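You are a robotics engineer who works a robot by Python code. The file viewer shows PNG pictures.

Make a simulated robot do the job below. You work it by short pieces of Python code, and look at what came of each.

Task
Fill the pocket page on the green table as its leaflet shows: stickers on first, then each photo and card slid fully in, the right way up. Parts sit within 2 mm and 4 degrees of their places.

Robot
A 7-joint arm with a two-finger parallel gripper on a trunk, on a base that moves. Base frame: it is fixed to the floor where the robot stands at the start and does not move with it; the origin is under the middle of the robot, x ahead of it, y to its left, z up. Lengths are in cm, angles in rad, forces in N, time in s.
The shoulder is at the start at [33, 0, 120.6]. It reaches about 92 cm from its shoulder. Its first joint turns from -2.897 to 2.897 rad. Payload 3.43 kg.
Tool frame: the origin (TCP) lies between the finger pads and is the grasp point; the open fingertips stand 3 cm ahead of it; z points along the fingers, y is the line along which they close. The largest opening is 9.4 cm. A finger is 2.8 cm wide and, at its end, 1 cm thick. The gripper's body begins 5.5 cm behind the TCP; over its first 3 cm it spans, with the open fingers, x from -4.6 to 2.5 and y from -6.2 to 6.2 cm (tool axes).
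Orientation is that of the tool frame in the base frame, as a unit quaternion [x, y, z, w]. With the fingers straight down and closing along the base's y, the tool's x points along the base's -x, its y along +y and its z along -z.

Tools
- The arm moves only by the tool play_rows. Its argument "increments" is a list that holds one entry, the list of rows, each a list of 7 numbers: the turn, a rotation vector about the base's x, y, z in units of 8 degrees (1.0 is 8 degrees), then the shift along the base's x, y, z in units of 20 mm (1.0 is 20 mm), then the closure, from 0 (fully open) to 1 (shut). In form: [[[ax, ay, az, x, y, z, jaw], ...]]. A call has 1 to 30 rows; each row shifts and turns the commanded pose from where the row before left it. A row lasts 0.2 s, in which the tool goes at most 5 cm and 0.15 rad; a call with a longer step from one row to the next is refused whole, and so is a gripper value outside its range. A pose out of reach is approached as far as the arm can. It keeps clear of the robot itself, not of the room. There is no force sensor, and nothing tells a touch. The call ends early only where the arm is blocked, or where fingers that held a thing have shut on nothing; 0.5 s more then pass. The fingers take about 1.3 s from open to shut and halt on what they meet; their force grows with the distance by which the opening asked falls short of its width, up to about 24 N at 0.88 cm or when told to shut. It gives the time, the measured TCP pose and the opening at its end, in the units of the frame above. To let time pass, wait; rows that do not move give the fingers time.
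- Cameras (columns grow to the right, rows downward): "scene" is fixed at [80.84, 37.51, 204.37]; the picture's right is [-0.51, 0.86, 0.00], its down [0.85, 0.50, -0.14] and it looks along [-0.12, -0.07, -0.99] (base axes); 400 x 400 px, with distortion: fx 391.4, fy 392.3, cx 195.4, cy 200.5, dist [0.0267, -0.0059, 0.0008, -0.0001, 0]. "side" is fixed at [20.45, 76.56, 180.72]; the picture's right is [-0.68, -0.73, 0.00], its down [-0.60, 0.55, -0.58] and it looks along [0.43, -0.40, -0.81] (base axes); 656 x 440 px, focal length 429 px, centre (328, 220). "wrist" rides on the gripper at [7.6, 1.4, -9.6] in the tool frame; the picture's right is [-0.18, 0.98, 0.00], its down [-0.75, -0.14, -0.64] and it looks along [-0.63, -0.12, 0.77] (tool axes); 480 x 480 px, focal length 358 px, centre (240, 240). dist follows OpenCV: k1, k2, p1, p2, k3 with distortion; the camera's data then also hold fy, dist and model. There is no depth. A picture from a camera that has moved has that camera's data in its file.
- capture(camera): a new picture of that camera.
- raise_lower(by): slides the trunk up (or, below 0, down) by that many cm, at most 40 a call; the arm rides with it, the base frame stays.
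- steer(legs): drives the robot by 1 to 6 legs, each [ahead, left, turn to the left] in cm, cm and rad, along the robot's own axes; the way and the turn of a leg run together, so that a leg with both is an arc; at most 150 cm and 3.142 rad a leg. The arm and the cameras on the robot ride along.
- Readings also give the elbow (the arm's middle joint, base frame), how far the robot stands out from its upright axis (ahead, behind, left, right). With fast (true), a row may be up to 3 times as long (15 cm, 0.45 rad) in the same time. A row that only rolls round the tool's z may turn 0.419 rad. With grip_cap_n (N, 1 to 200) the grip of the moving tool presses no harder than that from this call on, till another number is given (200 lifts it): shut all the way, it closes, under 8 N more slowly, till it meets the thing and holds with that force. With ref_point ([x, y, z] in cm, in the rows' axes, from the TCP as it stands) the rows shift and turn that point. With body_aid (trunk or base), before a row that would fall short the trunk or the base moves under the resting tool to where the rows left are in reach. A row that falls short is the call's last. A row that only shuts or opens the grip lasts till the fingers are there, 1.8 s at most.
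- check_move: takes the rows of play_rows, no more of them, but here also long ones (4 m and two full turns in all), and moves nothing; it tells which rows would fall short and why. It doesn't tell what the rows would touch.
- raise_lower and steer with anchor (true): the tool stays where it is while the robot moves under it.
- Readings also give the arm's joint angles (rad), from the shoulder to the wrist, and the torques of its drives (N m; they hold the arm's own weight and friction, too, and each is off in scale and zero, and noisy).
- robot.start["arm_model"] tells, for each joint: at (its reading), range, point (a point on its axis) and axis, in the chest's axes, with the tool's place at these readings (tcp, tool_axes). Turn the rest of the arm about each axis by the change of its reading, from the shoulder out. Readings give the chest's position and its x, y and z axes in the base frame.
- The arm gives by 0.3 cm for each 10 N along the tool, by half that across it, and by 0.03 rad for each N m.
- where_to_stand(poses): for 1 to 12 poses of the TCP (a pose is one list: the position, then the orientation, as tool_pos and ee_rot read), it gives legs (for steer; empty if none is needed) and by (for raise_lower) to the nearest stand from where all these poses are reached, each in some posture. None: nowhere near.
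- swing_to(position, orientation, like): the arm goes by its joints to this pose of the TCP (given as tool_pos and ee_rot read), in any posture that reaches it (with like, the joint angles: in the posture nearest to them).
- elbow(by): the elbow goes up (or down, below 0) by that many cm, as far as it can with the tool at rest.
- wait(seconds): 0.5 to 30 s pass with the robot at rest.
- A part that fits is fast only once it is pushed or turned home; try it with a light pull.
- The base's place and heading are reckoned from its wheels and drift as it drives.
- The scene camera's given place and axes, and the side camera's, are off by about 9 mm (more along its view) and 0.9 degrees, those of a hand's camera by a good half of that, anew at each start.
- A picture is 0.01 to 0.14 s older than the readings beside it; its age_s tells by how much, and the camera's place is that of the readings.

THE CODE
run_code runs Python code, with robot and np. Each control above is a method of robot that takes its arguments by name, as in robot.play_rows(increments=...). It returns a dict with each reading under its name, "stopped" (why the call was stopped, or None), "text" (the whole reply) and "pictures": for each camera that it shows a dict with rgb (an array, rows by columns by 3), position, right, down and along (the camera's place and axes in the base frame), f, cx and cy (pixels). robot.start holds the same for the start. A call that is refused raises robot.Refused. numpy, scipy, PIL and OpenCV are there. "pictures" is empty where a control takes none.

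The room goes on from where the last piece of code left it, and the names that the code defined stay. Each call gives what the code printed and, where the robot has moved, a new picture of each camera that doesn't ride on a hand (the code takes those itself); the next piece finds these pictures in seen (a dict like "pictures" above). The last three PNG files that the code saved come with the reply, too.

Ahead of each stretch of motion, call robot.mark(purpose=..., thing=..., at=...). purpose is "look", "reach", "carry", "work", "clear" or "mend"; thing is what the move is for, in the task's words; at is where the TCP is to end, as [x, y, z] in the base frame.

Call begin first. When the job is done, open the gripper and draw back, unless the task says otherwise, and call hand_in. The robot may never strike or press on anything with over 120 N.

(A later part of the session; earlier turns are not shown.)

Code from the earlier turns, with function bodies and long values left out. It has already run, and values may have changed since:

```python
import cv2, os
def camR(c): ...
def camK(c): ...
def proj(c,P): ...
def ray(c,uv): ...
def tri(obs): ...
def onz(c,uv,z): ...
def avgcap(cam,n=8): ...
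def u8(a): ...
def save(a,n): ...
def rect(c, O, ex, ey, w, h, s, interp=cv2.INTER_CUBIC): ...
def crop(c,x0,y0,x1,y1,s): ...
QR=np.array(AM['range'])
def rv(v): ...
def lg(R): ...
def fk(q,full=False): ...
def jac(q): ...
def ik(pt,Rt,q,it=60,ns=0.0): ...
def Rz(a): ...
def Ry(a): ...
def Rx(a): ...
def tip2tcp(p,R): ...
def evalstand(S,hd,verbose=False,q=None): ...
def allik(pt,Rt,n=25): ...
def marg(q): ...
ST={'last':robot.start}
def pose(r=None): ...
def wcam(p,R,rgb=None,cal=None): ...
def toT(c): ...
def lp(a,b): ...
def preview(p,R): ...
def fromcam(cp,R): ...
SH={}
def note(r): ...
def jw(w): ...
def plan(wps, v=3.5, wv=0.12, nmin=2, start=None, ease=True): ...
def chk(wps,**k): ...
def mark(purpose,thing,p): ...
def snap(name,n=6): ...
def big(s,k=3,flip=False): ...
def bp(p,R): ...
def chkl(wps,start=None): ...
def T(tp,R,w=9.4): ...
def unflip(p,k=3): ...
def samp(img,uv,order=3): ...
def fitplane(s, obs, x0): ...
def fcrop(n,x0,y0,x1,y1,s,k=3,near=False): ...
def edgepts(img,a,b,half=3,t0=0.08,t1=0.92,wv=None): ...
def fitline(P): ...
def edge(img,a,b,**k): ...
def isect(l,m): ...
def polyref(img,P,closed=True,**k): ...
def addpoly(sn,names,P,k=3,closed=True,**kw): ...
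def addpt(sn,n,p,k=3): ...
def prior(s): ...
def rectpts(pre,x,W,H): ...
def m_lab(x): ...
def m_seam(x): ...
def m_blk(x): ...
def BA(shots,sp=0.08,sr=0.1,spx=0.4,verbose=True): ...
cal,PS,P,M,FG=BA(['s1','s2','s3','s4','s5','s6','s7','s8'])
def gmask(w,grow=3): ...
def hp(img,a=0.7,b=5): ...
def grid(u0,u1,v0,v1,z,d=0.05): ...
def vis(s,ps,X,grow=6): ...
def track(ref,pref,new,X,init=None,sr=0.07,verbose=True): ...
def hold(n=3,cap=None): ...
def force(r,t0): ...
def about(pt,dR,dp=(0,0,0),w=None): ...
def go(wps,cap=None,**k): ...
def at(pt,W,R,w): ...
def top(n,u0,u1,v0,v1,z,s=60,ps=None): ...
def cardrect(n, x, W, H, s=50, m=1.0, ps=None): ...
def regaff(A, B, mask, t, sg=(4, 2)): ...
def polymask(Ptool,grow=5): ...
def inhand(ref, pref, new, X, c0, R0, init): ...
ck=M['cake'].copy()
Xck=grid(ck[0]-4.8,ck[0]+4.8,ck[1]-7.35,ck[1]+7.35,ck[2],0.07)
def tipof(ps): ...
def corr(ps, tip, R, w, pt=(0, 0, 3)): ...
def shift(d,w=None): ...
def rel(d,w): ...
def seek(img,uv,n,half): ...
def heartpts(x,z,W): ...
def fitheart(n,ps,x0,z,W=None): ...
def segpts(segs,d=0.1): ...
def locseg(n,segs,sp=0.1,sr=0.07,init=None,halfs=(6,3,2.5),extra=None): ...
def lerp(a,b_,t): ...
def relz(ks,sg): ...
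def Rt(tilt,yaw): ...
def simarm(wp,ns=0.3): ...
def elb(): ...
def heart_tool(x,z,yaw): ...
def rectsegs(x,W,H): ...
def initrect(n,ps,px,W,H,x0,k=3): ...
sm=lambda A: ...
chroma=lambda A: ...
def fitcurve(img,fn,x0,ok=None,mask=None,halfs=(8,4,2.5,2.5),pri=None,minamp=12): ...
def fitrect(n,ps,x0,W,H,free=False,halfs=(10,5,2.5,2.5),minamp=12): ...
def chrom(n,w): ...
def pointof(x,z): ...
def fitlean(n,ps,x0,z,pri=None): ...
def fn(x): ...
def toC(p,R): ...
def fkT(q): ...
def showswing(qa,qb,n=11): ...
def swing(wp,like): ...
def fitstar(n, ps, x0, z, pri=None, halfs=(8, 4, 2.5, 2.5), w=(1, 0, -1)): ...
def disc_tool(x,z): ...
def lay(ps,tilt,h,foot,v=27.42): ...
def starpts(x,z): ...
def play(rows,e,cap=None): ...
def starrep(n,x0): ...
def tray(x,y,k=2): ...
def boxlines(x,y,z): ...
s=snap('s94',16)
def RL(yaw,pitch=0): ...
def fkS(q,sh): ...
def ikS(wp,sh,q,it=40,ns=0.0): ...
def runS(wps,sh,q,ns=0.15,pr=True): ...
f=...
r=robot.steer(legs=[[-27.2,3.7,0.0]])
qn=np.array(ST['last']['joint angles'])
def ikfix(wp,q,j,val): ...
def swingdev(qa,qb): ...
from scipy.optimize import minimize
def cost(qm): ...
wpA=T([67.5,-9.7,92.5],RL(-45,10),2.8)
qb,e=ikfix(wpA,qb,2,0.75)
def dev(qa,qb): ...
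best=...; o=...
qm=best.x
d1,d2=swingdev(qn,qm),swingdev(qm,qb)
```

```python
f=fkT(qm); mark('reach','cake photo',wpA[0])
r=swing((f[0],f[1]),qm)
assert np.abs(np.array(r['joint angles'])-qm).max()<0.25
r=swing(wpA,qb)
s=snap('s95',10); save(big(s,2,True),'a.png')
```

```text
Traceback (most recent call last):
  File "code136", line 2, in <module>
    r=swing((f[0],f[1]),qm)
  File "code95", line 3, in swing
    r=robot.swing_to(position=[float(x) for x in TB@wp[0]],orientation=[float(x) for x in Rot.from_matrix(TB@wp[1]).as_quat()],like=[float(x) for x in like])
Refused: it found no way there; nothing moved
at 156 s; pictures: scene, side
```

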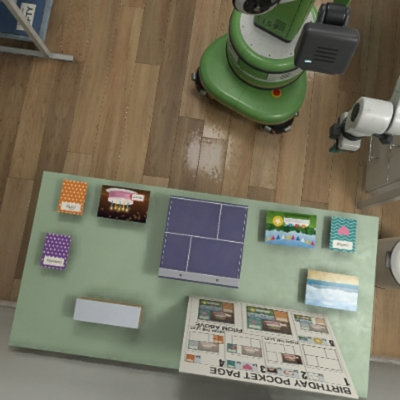

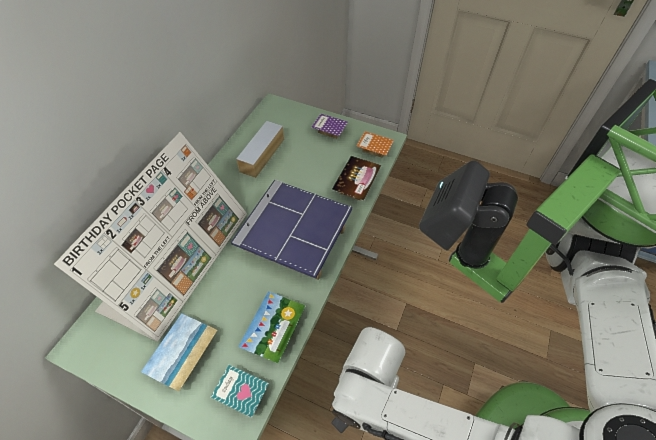

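```python
bd=[(a+.15,b_-.15) for a,b_ in QR]; bd[0]=(-2.0,0)
res=[]
for q0_ in ([-2.0,1.18,2.05,2.12,-0.28,0.6,0.78],[-1.9,0.3,1.6,2.1,1.6,0.6,-0.3],[-1.5,0.1,1.0,2.0,0.5,0.2,0.5]):
    o=minimize(lambda q:cost(q)+max(0,dev(qn,q)-15)**2+max(0,dev(q,qb)-15)**2,np.array(q0_),bounds=bd,method='L-BFGS-B',options=dict(maxiter=25)); print(o.x.round(2),round(o.fun),swingdev(qn,o.x),swingdev(o.x,qb)); res.append(o)
for o in res[:2]:
    showswing(qn,o.x,6); showswing(o.x,qb,6); print()
```

```text
[-2.    1.57  2.22  1.95 -0.53  0.51  0.85] 155 (9.6, 32.0, 90.0, 95.0, 65.0) (15.7, 58.0, 91.0, 106.0, 67.0)
[-2.    1.07  1.96  2.31 -0.23  0.38  0.55] 158 (13.1, 53.0, 90.0, 105.0, 65.0) (15.6, 41.0, 93.0, 113.0, 67.0)
[-1.69  0.25  1.4   2.39 -1.2  -0.41  2.04] 176 (15.4, 65.0, 92.0, 120.0, 65.0) (5.1, 40.0, 93.0, 122.0, 66.0)
  0.0 tip [50. 40. 92.] cam [ 51.  47. 104.] elbow [ 21.  44. 131.] z [ 0.  0. -1.]
  0.2 tip [57. 40. 88.] cam [ 54.  47. 101.] elbow [ 22.  45. 128.] z [ 0.3  0.1 -0.9]
  0.4 tip [63. 38. 88.] cam [57. 46. 99.] elbow [ 23.  46. 126.] z [ 0.6  0.  -0.8]
  0.6 tip [66. 33. 88.] cam [59. 43. 97.] elbow [ 24.  46. 123.] z [ 0.8 -0.2 -0.6]
  0.8 tip [67. 26. 89.] cam [60. 38. 95.] elbow [ 25.  46. 121.] z [ 0.8 -0.4 -0.4]
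  1.0 tip [64. 19. 91.] cam [60. 33. 93.] elbow [ 26.  46. 118.] z [ 0.7 -0.7 -0.2]
  0.0 tip [64. 19. 91.] cam [60. 33. 93.] elbow [ 26.  46. 118.] z [ 0.7 -0.7 -0.2]
  0.2 tip [63. -1. 98.] cam [67. 13. 98.] elbow [ 33.  42. 106.] z [ 0.3 -1.   0.1]
  0.4 tip [ 61. -13. 104.] cam [ 68.  -0. 104.] elbow [37. 33. 95.] z [-0.  -1.   0.2]
  0.6 tip [ 63. -18. 107.] cam [ 69.  -5. 108.] elbow [36. 22. 88.] z [ 0.  -1.   0.2]
  0.8 tip [ 68. -17. 105.] cam [ 69.  -3. 106.] elbow [30. 10. 84.] z [ 0.4 -0.9  0.2]
  1.0 tip [ 68. -10.  93.] cam [64.  4. 96.] elbow [20.  2. 84.] z [ 0.7 -0.7 -0.2]

  0.0 tip [50. 40. 92.] cam [ 51.  47. 104.] elbow [ 21.  44. 131.] z [ 0.  0. -1.]
  0.2 tip [58. 35. 88.] cam [ 55.  43. 100.] elbow [ 22.  46. 125.] z [ 0.3 -0.  -0.9]
  0.4 tip [64. 26. 88.] cam [58. 36. 97.] elbow [ 23.  46. 119.] z [ 0.6 -0.2 -0.7]
  0.6 tip [68. 16. 92.] cam [61. 28. 96.] elbow [ 24.  45. 113.] z [ 0.8 -0.4 -0.4]
  0.8 tip [66.  5. 99.] cam [62. 19. 98.] elbow [ 25.  43. 107.] z [ 0.7 -0.7 -0. ]
  1.0 tip [ 60.  -3. 106.] cam [ 61.  11. 101.] elbow [ 26.  41. 102.] z [ 0.5 -0.8  0.3]
  0.0 tip [ 60.  -3. 106.] cam [ 61.  11. 101.] elbow [ 26.  41. 102.] z [ 0.5 -0.8  0.3]
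  0.2 tip [ 58. -10. 112.] cam [ 64.   3. 108.] elbow [32. 34. 94.] z [ 0.1 -0.8  0.5]
  0.4 tip [ 59. -14. 115.] cam [ 65.  -1. 112.] elbow [34. 25. 89.] z [ 0.  -0.9  0.5]
  0.6 tip [ 63. -16. 114.] cam [ 67.  -2. 112.] elbow [33. 16. 85.] z [ 0.1 -0.9  0.4]
  0.8 tip [ 68. -15. 106.] cam [ 68.  -0. 107.] elbow [28.  8. 83.] z [ 0.4 -0.9  0.2]
  1.0 tip [ 68. -10.  93.] cam [64.  4. 96.] elbow [20.  2. 84.] z [ 0.7 -0.7 -0.2]
at 156 s; pictures: none, as the robot has not moved
```

```python
qm=res[0].x; f=fkT(qm); mark('reach','cake photo',wpA[0])
r=swing((f[0],f[1]),qm)
assert np.abs(np.array(r['joint angles'])-qm).max()<0.25
r=swing(wpA,qb)
s=snap('s95',10); save(big(s,2,True),'a.png')
```

```text
t 158.8 tip [63.79 18.83 90.67] w 2.70 stop None err [ 0.05 -0.04  0.08] rot [ 0.02  0.3  -0.2 ]
   q [-2.007, 1.571, 2.204, 1.955, -0.501, 0.504, 0.815] tq [-0.43, 18.35, -6.79, 2.39, -1.04, 1.14, 0.07] chest [19.06, 17.21, 120.3]
Traceback (most recent call last):
  File "code138", line 4, in <module>
    r=swing(wpA,qb)
  File "code95", line 3, in swing
    r=robot.swing_to(position=[float(x) for x in TB@wp[0]],orientation=[float(x) for x in Rot.from_matrix(TB@wp[1]).as_quat()],like=[float(x) for x in like])
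Refused: it found no way there; nothing moved
at 159 s; pictures: scene, side
```

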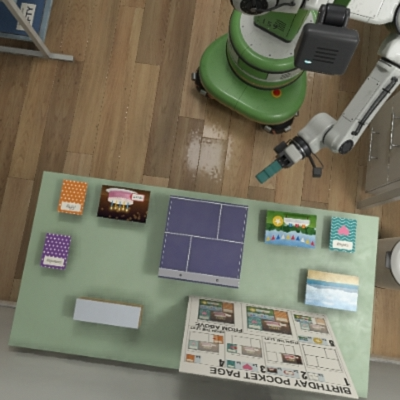

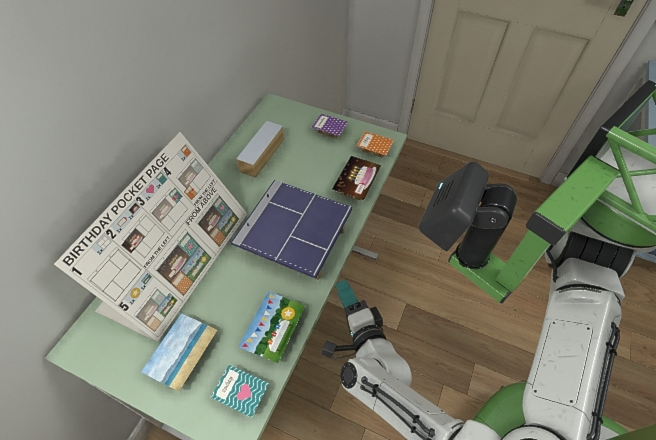

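```python
A1=[wpA,T([68.3,-10.5,83.6],RL(-45),1.8),T([72,-14.2,83.6],RL(-45),1.8)]
B1=[T([72,-14.2,93.5],RL(-45),0),T([76,10,95],RL(-45),0),T([84.2,33,93],RL(-45),0),T([84.2,31.5,88.3],RL(-45,4),0),T([84.2,19,87.5],RL(-45,8),0)]
print(np.degrees(lg(ST['cmd'][1]@RL(-45).T)))
chkl(A1+B1); simarm(A1+B1,0.1)
```

```text
[ 4.10308963 11.78096036  0.98121296]
every row is in reach
   sim [-1.74  0.9   1.92  2.22 -0.42 -0.37  1.15] 0.0 elbow [34. 35. 96.] wrist [51.  7. 97.] J5end [56. 10. 99.]
   sim [-1.82  0.73  2.1   1.91 -0.21  0.07  1.17] 0.0 elbow [31. 31. 91.] wrist [52.  6. 84.] J5end [56. 10. 86.]
   sim [-1.63  0.66  1.94  1.81 -0.19  0.03  1.15] 0.0 elbow [35. 28. 90.] wrist [55.  2. 84.] J5end [60.  7. 86.]
   sim [-1.59  0.75  1.81  2.05 -0.3  -0.21  1.14] 0.0 elbow [37. 30. 93.] wrist [55.  2. 94.] J5end [60.  7. 96.]
   sim [-1.79  1.3   1.93  1.83 -0.42  0.36  0.82] 0.0 elbow [ 34.  43. 109.] wrist [59. 27. 95.] J5end [63. 30. 99.]
   sim [-1.61  1.32  1.81  0.94 -0.13  1.05  0.39] 0.0 elbow [ 40.  41. 110.] wrist [68. 50. 93.] J5end [69. 51. 99.]
   sim [-1.6   1.23  1.75  0.95  0.05  0.99  0.35] 0.0 elbow [ 40.  40. 107.] wrist [68. 48. 90.] J5end [70. 49. 96.]
   sim [-1.64  1.23  1.82  1.41  0.1   0.55  0.32] 0.0 elbow [ 39.  40. 107.] wrist [68. 35. 91.] J5end [70. 36. 97.]
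at 159 s; pictures: scene, side
```

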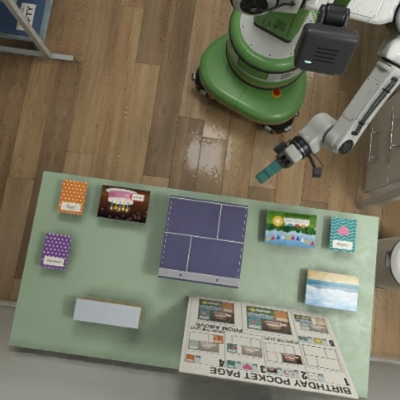

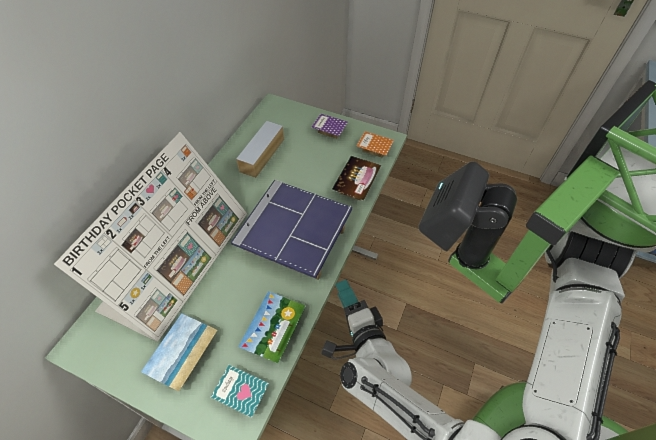

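```python
wpA=T([67.5,-9.7,91.5],RL(-45,8),1.8)
mark('reach','cake photo',wpA[0])
r=go([wpA],v=3.5)
s=snap('s95',10); save(big(s,2,True),'a.png'); print(elb(), ck)
print(Xck.shape, Xck.min(0), Xck.max(0), 's2' in PS, 's26' in PS)
```

```text
t 161.5 tip [67.52 -9.63 91.59] w 1.82 stop None err [0.02 0.06 0.08] rot [-0.07 -0.02  0.21]
   q [-1.758, 0.88, 1.957, 2.196, -0.361, -0.307, 1.124] tq [-0.94, 10.38, -4.91, 6.91, -0.97, 1.25, 0.14] chest [19.07, 17.2, 120.3]
   cam in tool [ 7.59  1.43 -9.61] [-0.05 -0.04  0.09]
[33.1 35.  95.7] [ 75.54537345 -20.28873028  83.51683771   0.28490996  15.1864638   10.09826232]
(28980, 3) [ 70.74537345 -27.63873028  83.51683771] [ 80.33537345 -13.00873028  83.51683771] True True
at 162 s; pictures: scene, side, a.png
```

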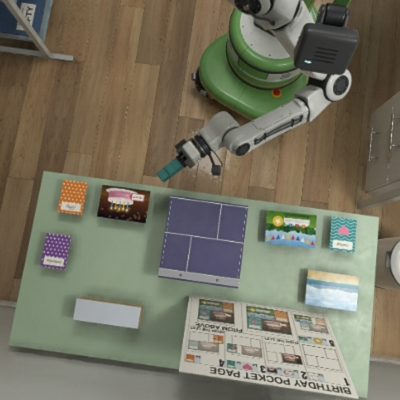

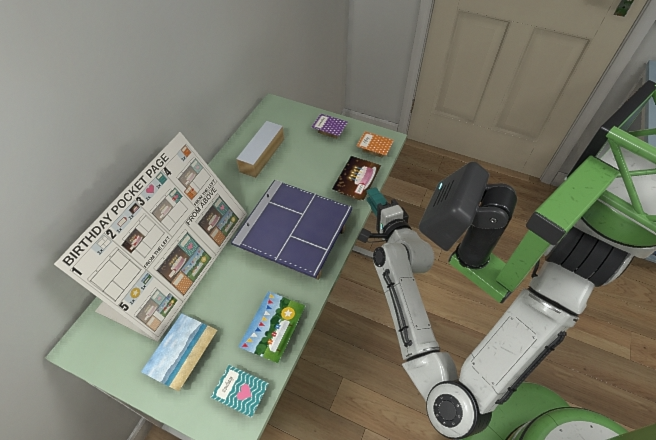

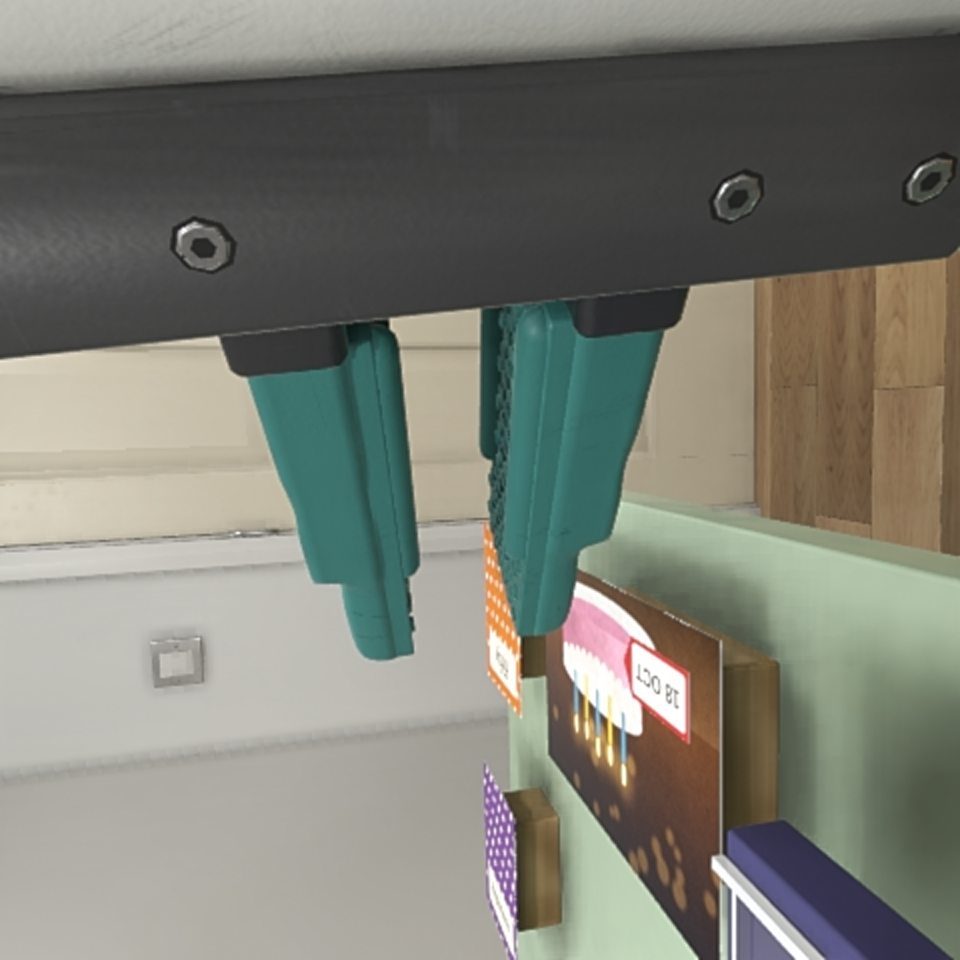

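```python
def upimg(n,k=2): return np.ascontiguousarray(np.rot90(u8(big(SH[n],k)),1))
def toup(uv,k=2): uv=np.asarray(uv,float); return np.stack([uv[...,1],480-uv[...,0]],-1)*k
def fromup(xy,k=2): xy=np.asarray(xy,float)/k; return np.stack([480-xy[...,1],xy[...,0]],-1)
def upcrop(n,x0,y0,x1,y1,K,segs=(),ps=None,gam=1.0):
    a=np.rot90(SH[n]['rgb'],1)[y0//2:y1//2,x0//2:x1//2].astype(np.float32)
    a=u8(255*(np.clip(cv2.resize(np.ascontiguousarray(a),None,fx=K,fy=K,interpolation=cv2.INTER_CUBIC),0,255)/255)**gam).copy()
    for sg in segs:
        xy=(toup(proj(wcam(*(ps or PS[n])),np.array(sg[:2],float)),1)-[x0//2,y0//2])*K
        cv2.line(a,tuple(int(v) for v in np.round((xy[0]-.5)*16)),tuple(int(v) for v in np.round((xy[1]-.5)*16)),sg[2] if len(sg)>2 else (255,0,0),1,cv2.LINE_AA,4)
    return a
def pg(u,v,z): return np.array([82.498,5.702,0])+Rz(0.187)@[u,v,z]
HW=11.86; PT=10.588
ps=prior(SH['s95']); PS['s95']=ps; print(tipof(ps))
segs=rectsegs(ck,15.2,10.15)+[(pg(-PT,-HW,87.63),pg(-PT,-HW+5,87.63))]
save(upcrop('s95',0,440,520,960,5,segs),'a.png')
```

```text
[67.52570377 -9.65986462 91.67989325]
at 162 s; pictures: a.png
```

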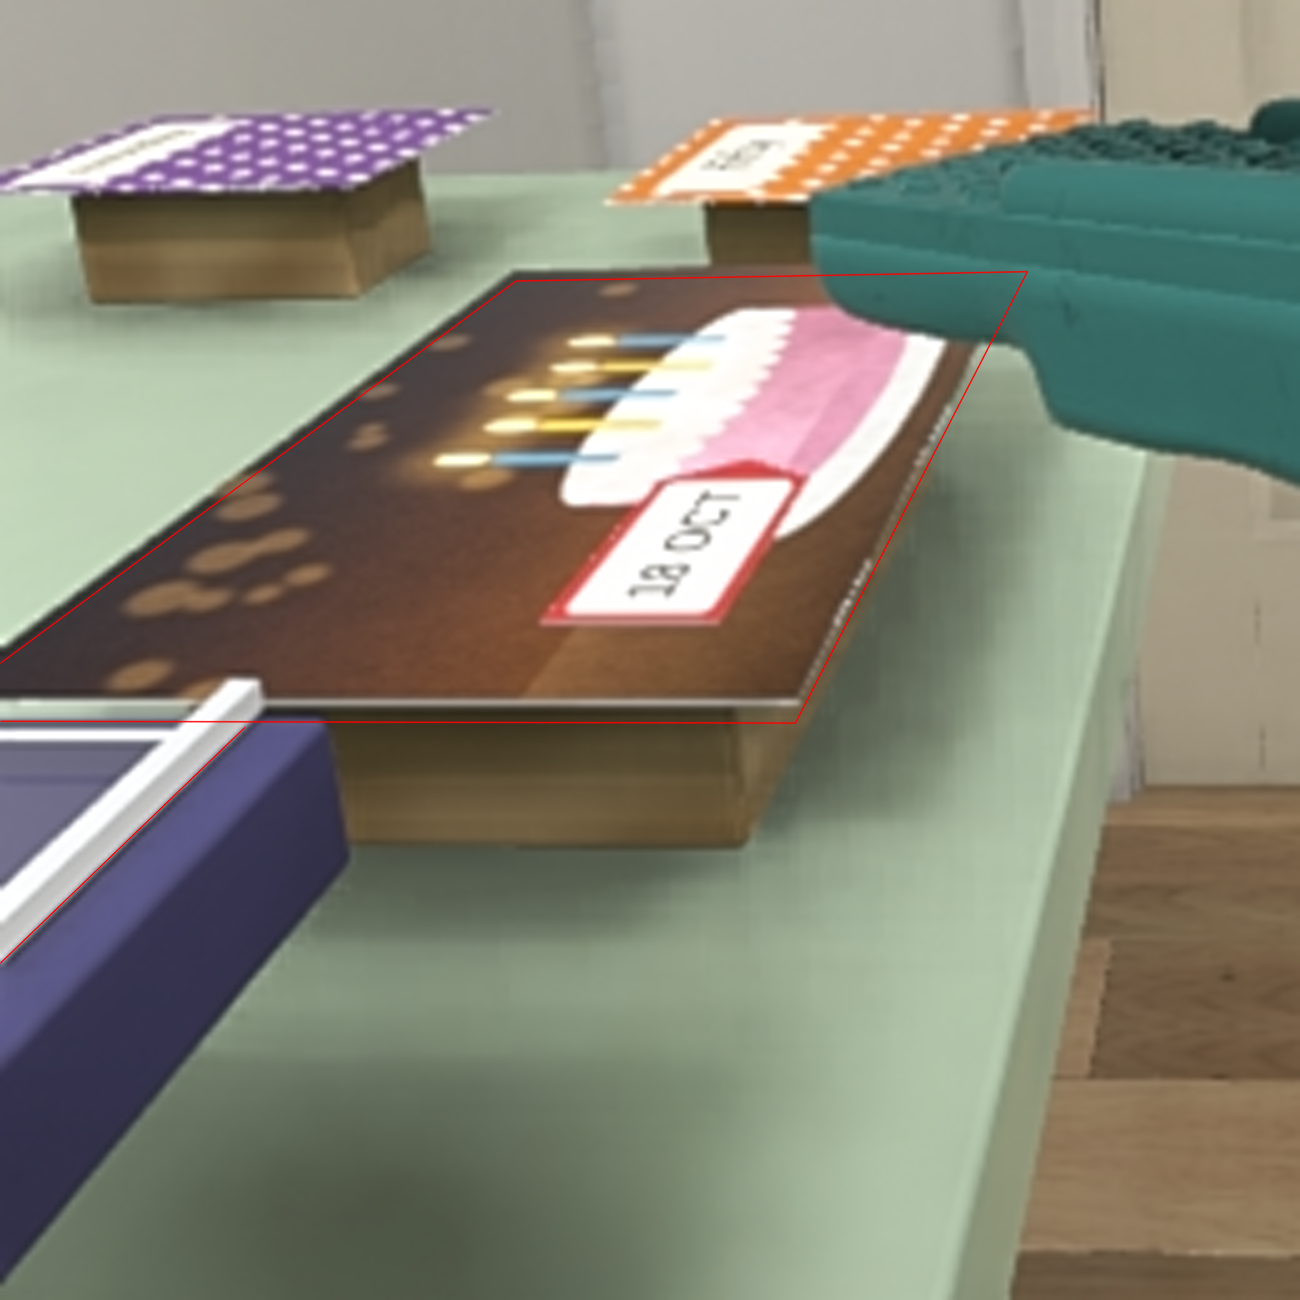

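```python
ck2=fitrect('s95',ps,ck[:4],15.2,10.13); ck2=fitrect('s95',ps,ck2,15.2,10.13,halfs=(4,2.5,2.5))
pt_=track('s2',PS['s2'],'s95',Xck,init=ps[0]-(ck2[:3]-ck[:3]),sr=0.3); print('by texture: card centre',(ps[0]+ps[1]@pt_[1].T@(ck[:3]-pt_[0])).round(3),np.degrees(lg(ps[1]@pt_[1].T)).round(2)); PS['s95']=ps
cw=wcam(*ps)
def cp(x,y,x0=0,y0=440,K=5): return fromup([x/K+x0/2,y/K+y0/2],1)
print('block foot',onz(cw,[cp(750,846)],ck2[2]-3.55).round(2),'card corners',{k:v.round(2) for k,v in rectpts('',ck2,15.2,10.13).items()})
print('table edge',onz(cw,[cp(948,1299),cp(1145,460)],ck2[2]-3.55).round(2),onz(cw,[cp(965,1299)],ck2[2]-3.7).round(2))
for z in(87.6,87.8,88.0): print(z,'seam end',onz(cw,[cp(230,679),cp(261,679)],z).round(2),'film edge',onz(cw,[cp(100,730),cp(100,742),cp(50,782)],z).round(2))
save(upcrop('s95',0,690,160,850,14),'a.png')
```

```text
rect [ 75.623 -20.378  83.663   0.365] rms 0.22 n 347
   rect [ 75.623 -20.378  83.663   0.365] rms 0.22 n 347
   track s95 tip [67.226 -9.701 91.593] vs cmd [-0.274 -0.001  0.093] [0.22 0.11 1.31] rms 28.5 n 24919
by texture: card centre [ 75.649 -20.45   83.672] [-0.31 -0.07 -1.1 ]
block foot [[ 72.14 -15.27  80.11]] card corners {'FL': array([ 80.64, -12.75,  83.66]), 'FR': array([ 80.74, -27.95,  83.66]), 'NR': array([ 70.61, -28.01,  83.66]), 'NL': array([ 70.51, -12.81,  83.66])}
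table edge [[ 68.16  -8.83  80.11]
 [ 68.3  -26.81  80.11]] [[68.04 -8.98 79.96]]
87.6 seam end [[72.48 -6.85 87.6 ]
 [72.25 -6.85 87.6 ]] film edge [[73.02 -6.2  87.6 ]
 [72.92 -6.05 87.6 ]
 [72.94 -5.59 87.6 ]]
87.8 seam end [[72.24 -6.52 87.8 ]
 [72.01 -6.53 87.8 ]] film edge [[72.76 -5.89 87.8 ]
 [72.66 -5.75 87.8 ]
 [72.69 -5.3  87.8 ]]
88.0 seam end [[72.   -6.2  88.  ]
 [71.77 -6.2  88.  ]] film edge [[72.5  -5.58 88.  ]
 [72.41 -5.44 88.  ]
 [72.43 -5.01 88.  ]]
at 162 s; pictures: a.png
```

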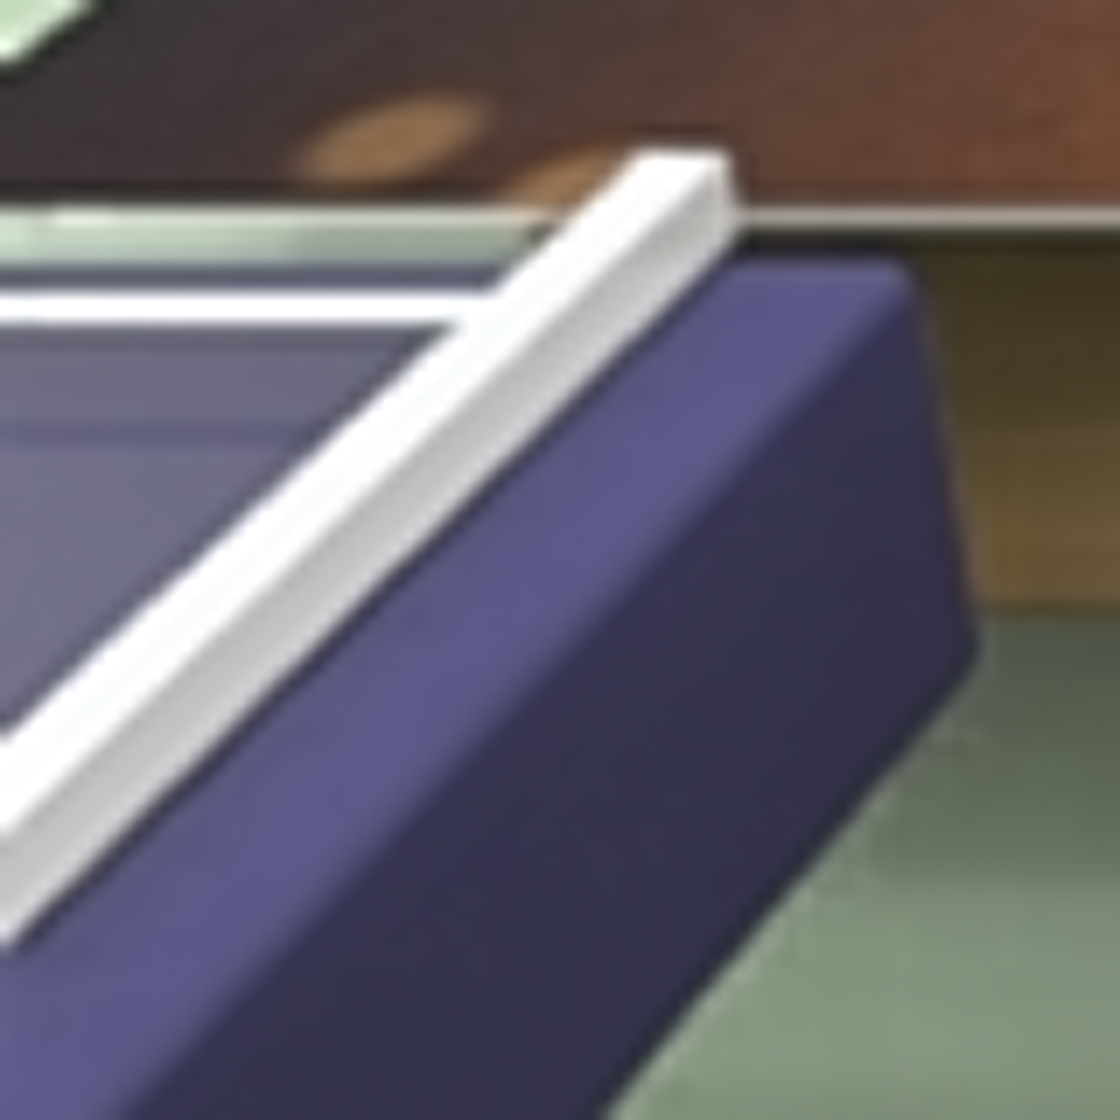

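```python
print('label corner',onz(cw,[cp(722,620)],ck2[2]+.04).round(2))
def cornergrip(x,W,side,depth=1.9,lat=0.0,dz=0.05,yaw=45):
    # side +1: near-left corner (left pockets), -1: near-right corner
    c=np.array(x[:3])+Rz(x[3])@[-10.13/2,side*W/2,0]; R=RL(-side*yaw+x[3])
    return c+R[:,2]*(depth-0.1)+R[:,0]*lat+[0,0,dz],R
tg,Rg=cornergrip(ck2,15.2,1,1.9,-0.15); print(tg)
w1=T(tg-Rg[:,2]*3.6+[0,0,1.5],RL(-45,2),1.8); w2=T(tg-Rg[:,2]*2.6,Rg,1.8)
mark('reach','cake photo',T(tg,Rg)[0])
r=go([w1,w2],v=2.0)
s=snap('s96',10); PS['s96']=prior(s)
save(upcrop('s96',0,300,660,800,4,rectsegs(ck2,15.2,10.13)),'a.png')
```

```text
label corner [[ 71.88 -14.58  83.7 ]]
[ 71.68512704 -14.18230192  83.71276041]
t 163.1 tip [ 69.82 -12.33  83.78] w 1.82 stop None err [-0.01  0.04  0.08] rot [ 0.03  0.25 -0.34]
   q [-1.742, 0.691, 2.032, 1.887, -0.168, 0.03, 1.127] tq [0.1, 7.62, -5.02, 8.5, -1.11, 1.08, 0.18] chest [19.07, 17.2, 120.3]
   cam in tool [ 7.48  1.41 -9.66] [-0.03  0.18  0.06]
at 163 s; pictures: scene, side, a.png
```

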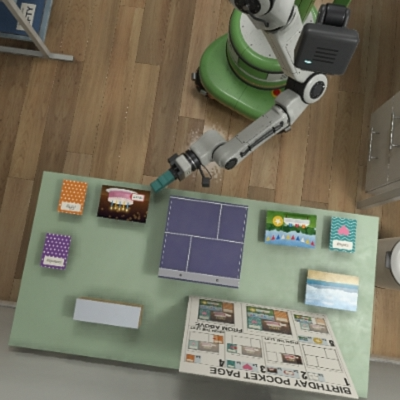

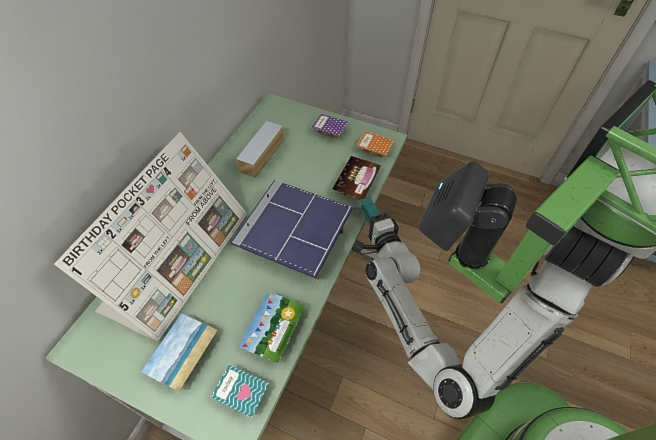

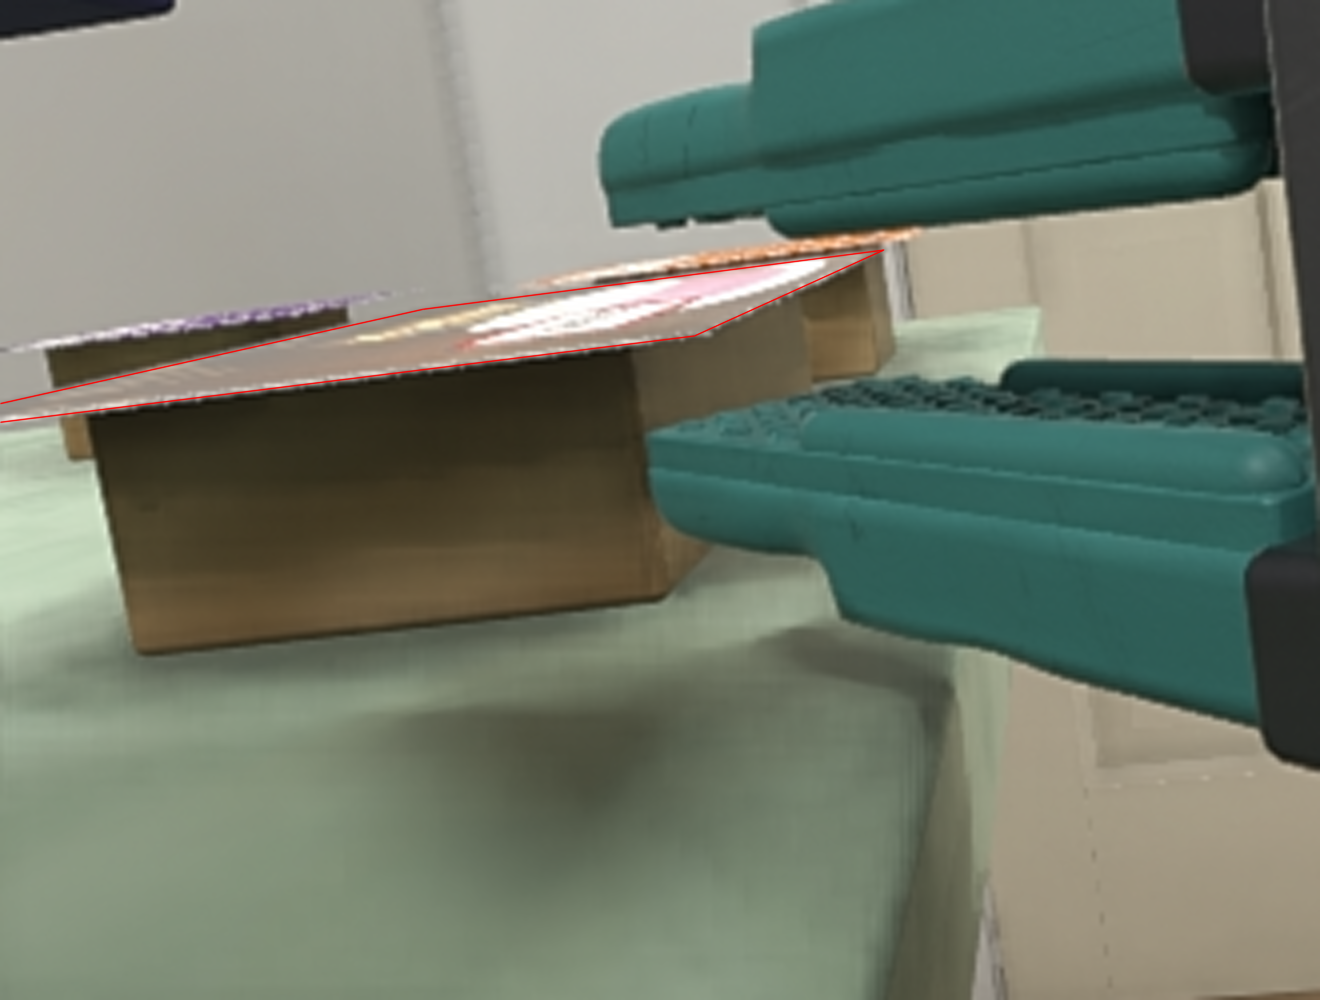

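```python
ct=wcam(np.zeros(3),np.eye(3))
for x,y in[(612,226),(648,433)]:
    d=ray(ct,cp(x,y,0,300,4))[0]; print((ct['position']+d*(1.4-ct['position'][0])/d[0]).round(2))
print('tip now',tipof(PS['s96']).round(2))
w1=T(tg+[0,0,-0.14],Rg,1.5)
r=go([w1],v=1.0,nmin=4)
s=snap('s97',10); PS['s97']=prior(s); print('tip',tipof(PS['s97']).round(2)); tq0=np.array(r['joint torques'])
save(upcrop('s97',0,300,660,800,4,rectsegs(ck2,15.2,10.13)),'a.png')
```

```text
[1.4  1.02 2.9 ]
[ 1.4  -0.96  2.87]
tip now [ 69.77 -12.36  83.89]
t 164.5 tip [ 71.58 -14.16  83.49] w 1.55 stop None err [-0.1   0.02 -0.08] rot [ 0.08  0.02 -0.05]
   q [-1.653, 0.651, 1.957, 1.833, -0.152, 0.016, 1.124] tq [-0.46, 7.48, -4.58, 8.92, -1.05, 1.09, 0.18] chest [19.07, 17.2, 120.3]
   cam in tool [ 7.5   1.38 -9.65] [-0.15  0.07  0.03]
tip [ 71.56 -14.18  83.64]
at 165 s; pictures: scene, side, a.png
```

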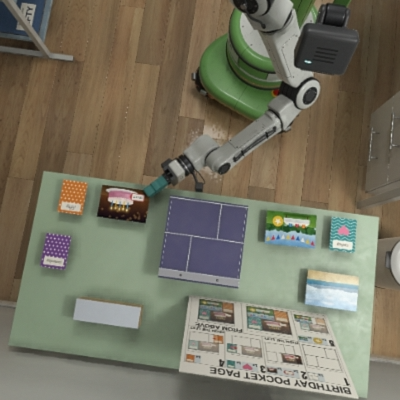

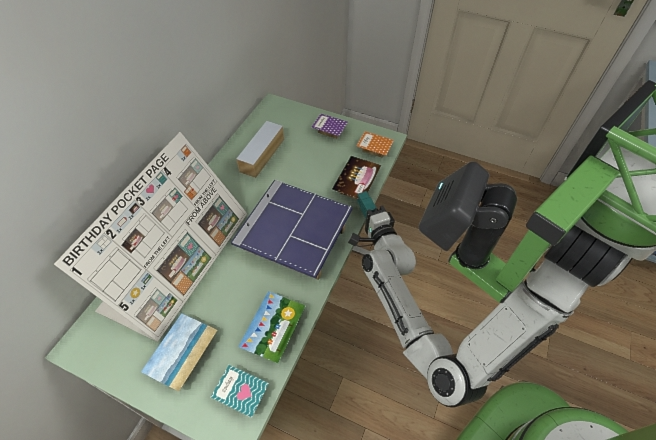

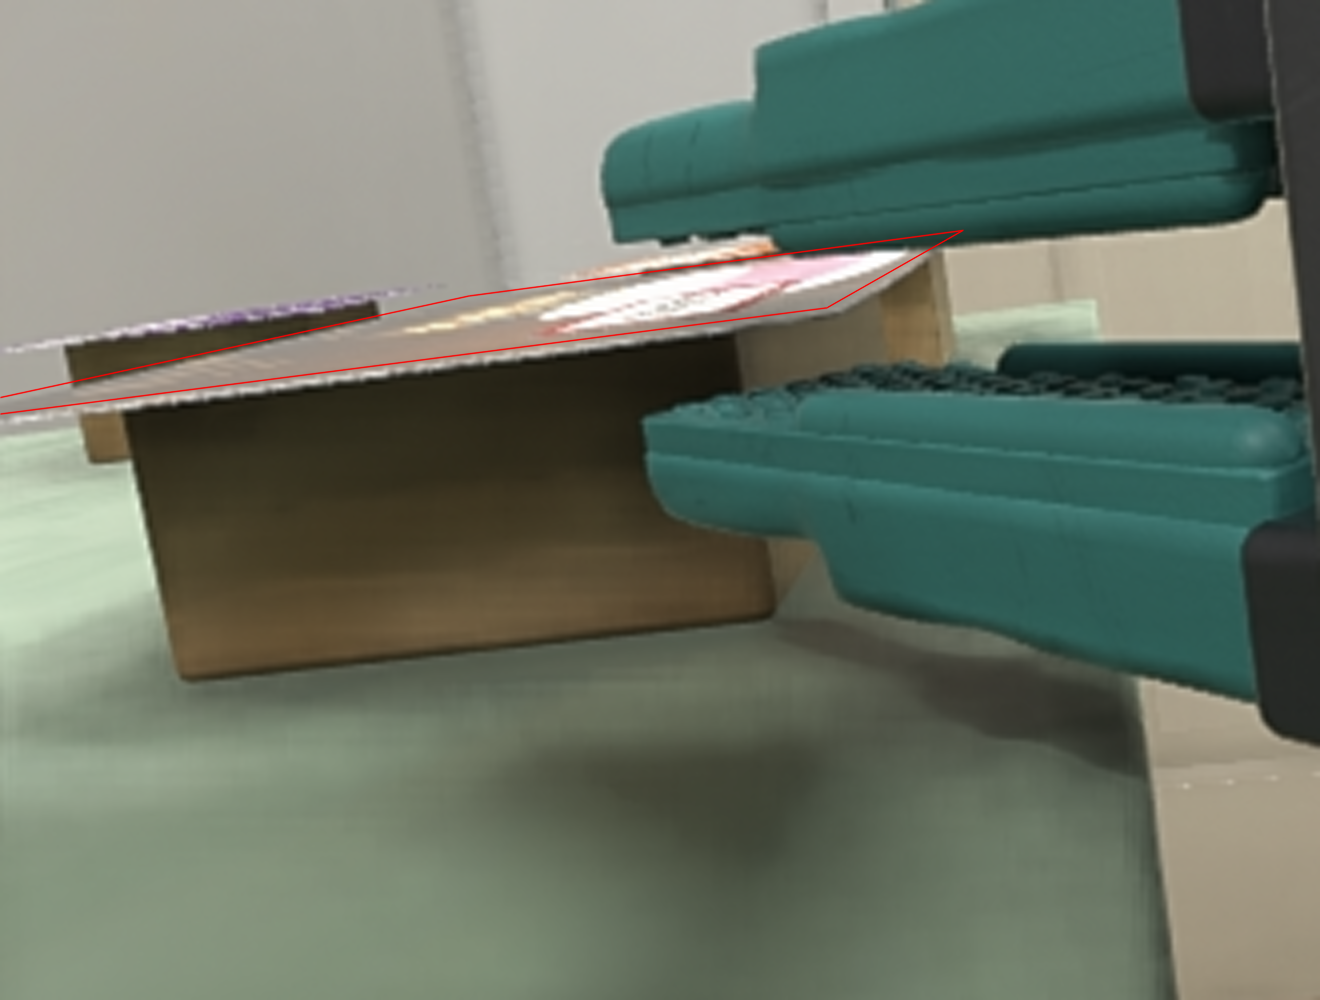

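```python
x97=fitrect('s97',PS['s97'],ck2+[0,0,-.1,0],15.2,10.13,halfs=(3,2.5,2.5))
r=go([shift([0,0,0],0.0)],cap=10,nmin=1)
s=snap('s98',10); PS['s98']=prior(s); print(force(r,tq0))
a=upcrop('s98',0,360,660,560,4,rectsegs(ck2+[0,0,-.05,0],15.2,10.13))
w1=shift([-0.3,0,2.0])
mark('carry','cake photo',T([84.2,31.5,88.8],RL(-45))[0])
r=go([w1],v=1.0,nmin=3)
s=snap('s99',10); PS['s99']=prior(s)
save(np.vstack([a,upcrop('s99',0,360,660,560,4)]),'a.png')
```

```text
rect [ 75.479 -19.714  83.612   0.526] rms 0.33 n 338
t 165.7 tip [ 71.62 -14.16  83.48] w 0.01 stop None err [-0.06  0.03 -0.08] rot [0.06 0.1  0.02]
   q [-1.651, 0.653, 1.955, 1.833, -0.152, 0.016, 1.124] tq [-0.33, 7.47, -4.64, 8.24, -1.02, 1.16, 0.17] chest [19.07, 17.2, 120.3]
   cam in tool [ 7.51  1.38 -9.64] [-0.18  0.01  0.08]
(array([-0.4,  0.2,  0.2]), array([ 0.5, -0. , -0. , -2.2,  0.2,  1.6, -0.2]))
t 166.6 tip [ 71.33 -14.08  85.42] w 0.01 stop None err [-0.06  0.1  -0.14] rot [ 0.24  0.05 -0.05]
   q [-1.658, 0.672, 1.948, 1.895, -0.169, -0.038, 1.122] tq [0.01, 8.03, -4.63, 8.09, -1.13, 1.09, 0.11] chest [19.07, 17.2, 120.3]
   cam in tool [ 7.67  1.61 -9.52] [-0.08  0.12  0.01]
at 167 s; pictures: scene, side, a.png
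```

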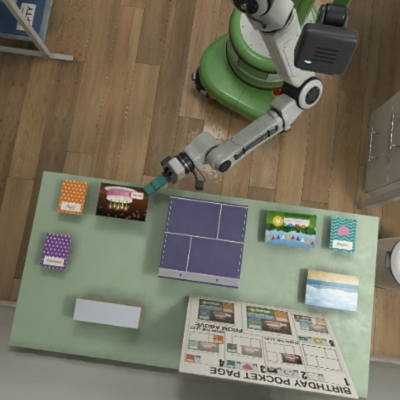

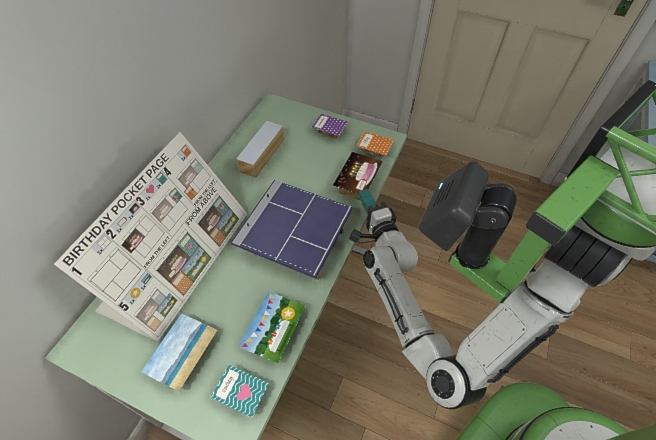

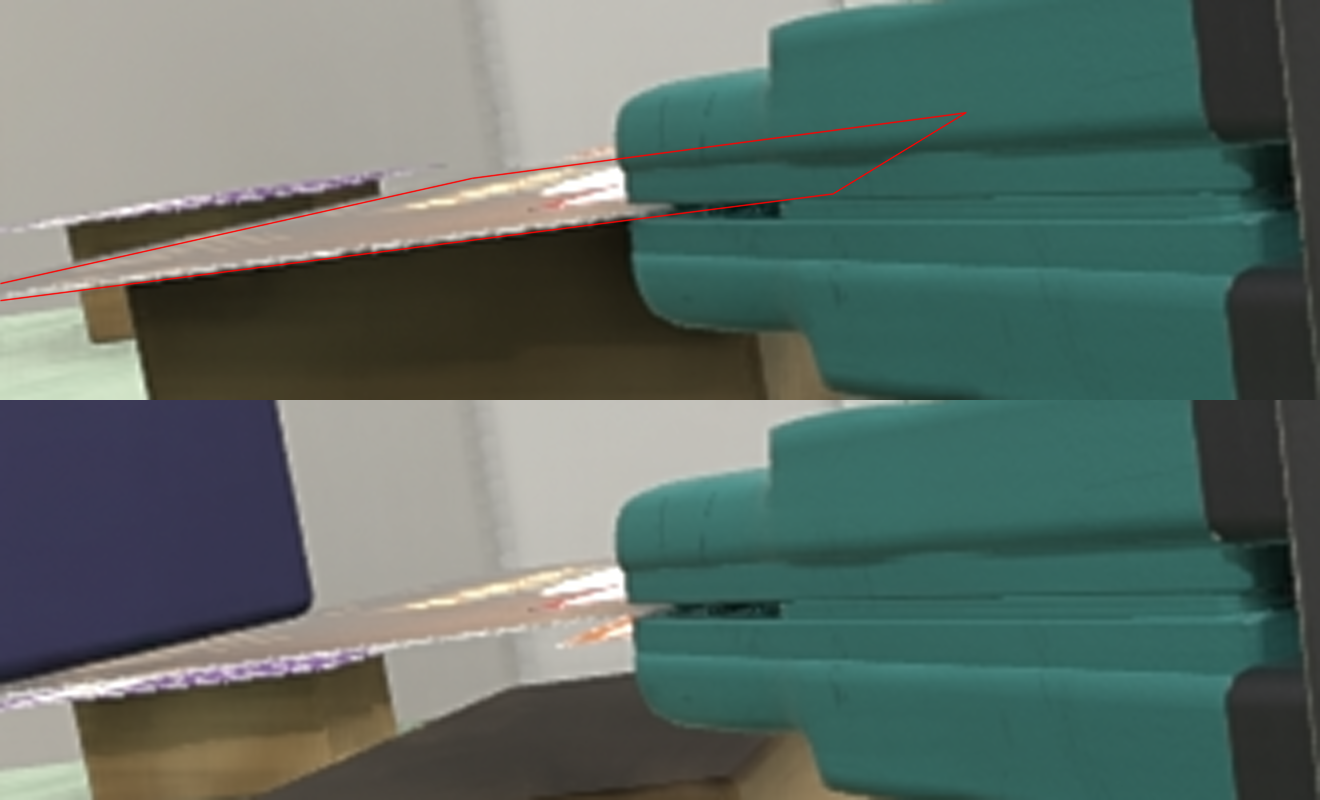

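```python
pa=(PS['s97'][0]+PS['s98'][0])/2; Ra=PS['s98'][1]
cT_=Ra.T@(ck2[:3]-pa); cT_[1]=0.02
ya=np.degrees(np.arctan2(Ra[1,2],Ra[0,2])); print(cT_,ya)
HC=dict(c=cT_,R=RL(ya-ck2[3]).T,W=15.2,side=1)
PG=dict(o=np.array([82.58,5.61,87.68]),yaw=0.19)
def pg(u,v,z=0): return PG['o']+Rz(PG['yaw'])@PG.get('dR',np.eye(3))@np.array([u,v,z],float)
def nose(u,v,z,tilt,w=0.0,yaw=0):
    # hand pose that puts the middle of the card's leading edge at page coords (u,v,z)
    Rc=Rz(PG['yaw'])@PG.get('dR',np.eye(3))@Rz(yaw)@Rx(HC['side']*tilt); R=Rc@HC['R'].T
    n=HC['c']+HC['R']@[0,-HC['side']*HC['W']/2,0]
    return (pg(u,v,z)-R@n,R,w)
def cardsegs(ps):
    P=[ps[0]+ps[1]@(HC['c']+HC['R']@[a*10.13/2,b_*HC['W']/2,0]) for a,b_ in((1,1),(1,-1),(-1,-1),(-1,1))]
    return [(P[i],P[(i+1)%4]) for i in range(4)]
wB=nose(PT/2,HW+1.2,2.2,4)
ws=[T([70.3,-13.5,90.5],RL(-45),0),T([70.3,-5,92.5],RL(-45),0),T([71.5,15,93],RL(-45),0),T([79,30,92.5],RL(-45),0),wB]
print(tipof(wB)); chk(ws)
mark('carry','cake photo',wB[0])
r=go(ws,v=3.5)
s=snap('s100',12); PS['s100']=prior(s)
def pagesegs(z=0.24,col=(0,255,0)):
    S=[(pg(u+d,-HW,z),pg(u+d,HW,z),col) for u in(-PT,0,PT) for d in(-.11,.11)]
    S+=[(pg(0,-3.8,z),pg(PT,-3.8,z),col),(pg(0,3.8,z),pg(-PT,3.8,z),col)]
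    S+=[(pg(-PT,v,0),pg(PT,v,0),col) for v in(-HW,HW)]
    return S
save(upcrop('s100',0,300,660,800,4,cardsegs(PS['s100'])+pagesegs()),'a.png'); save(upcrop('s100',0,300,660,800,4),'b.png'); print(elb())
```

```text
[-1.57991549  0.02       10.23804223] -44.61454881166597
[83.78182879 32.47566276 90.82504813]
21 rows: every row is in reach
t 171.3 tip [83.66 32.57 90.89] w 0.01 stop None err [-0.11  0.11  0.06] rot [-0.01 -0.11 -0.37]
   q [-1.578, 1.347, 1.93, 0.929, -0.234, 1.042, 0.511] tq [-0.4, 22.48, -6.23, 0.87, -1.12, 0.6, 0.21] chest [18.95, 17.21, 120.51]
   cam in tool [ 7.54  1.41 -9.5 ] [-0.09  0.15  0.24]
[ 40.7  40.3 111. ]
at 171 s; pictures: scene, side, a.png, b.png
```

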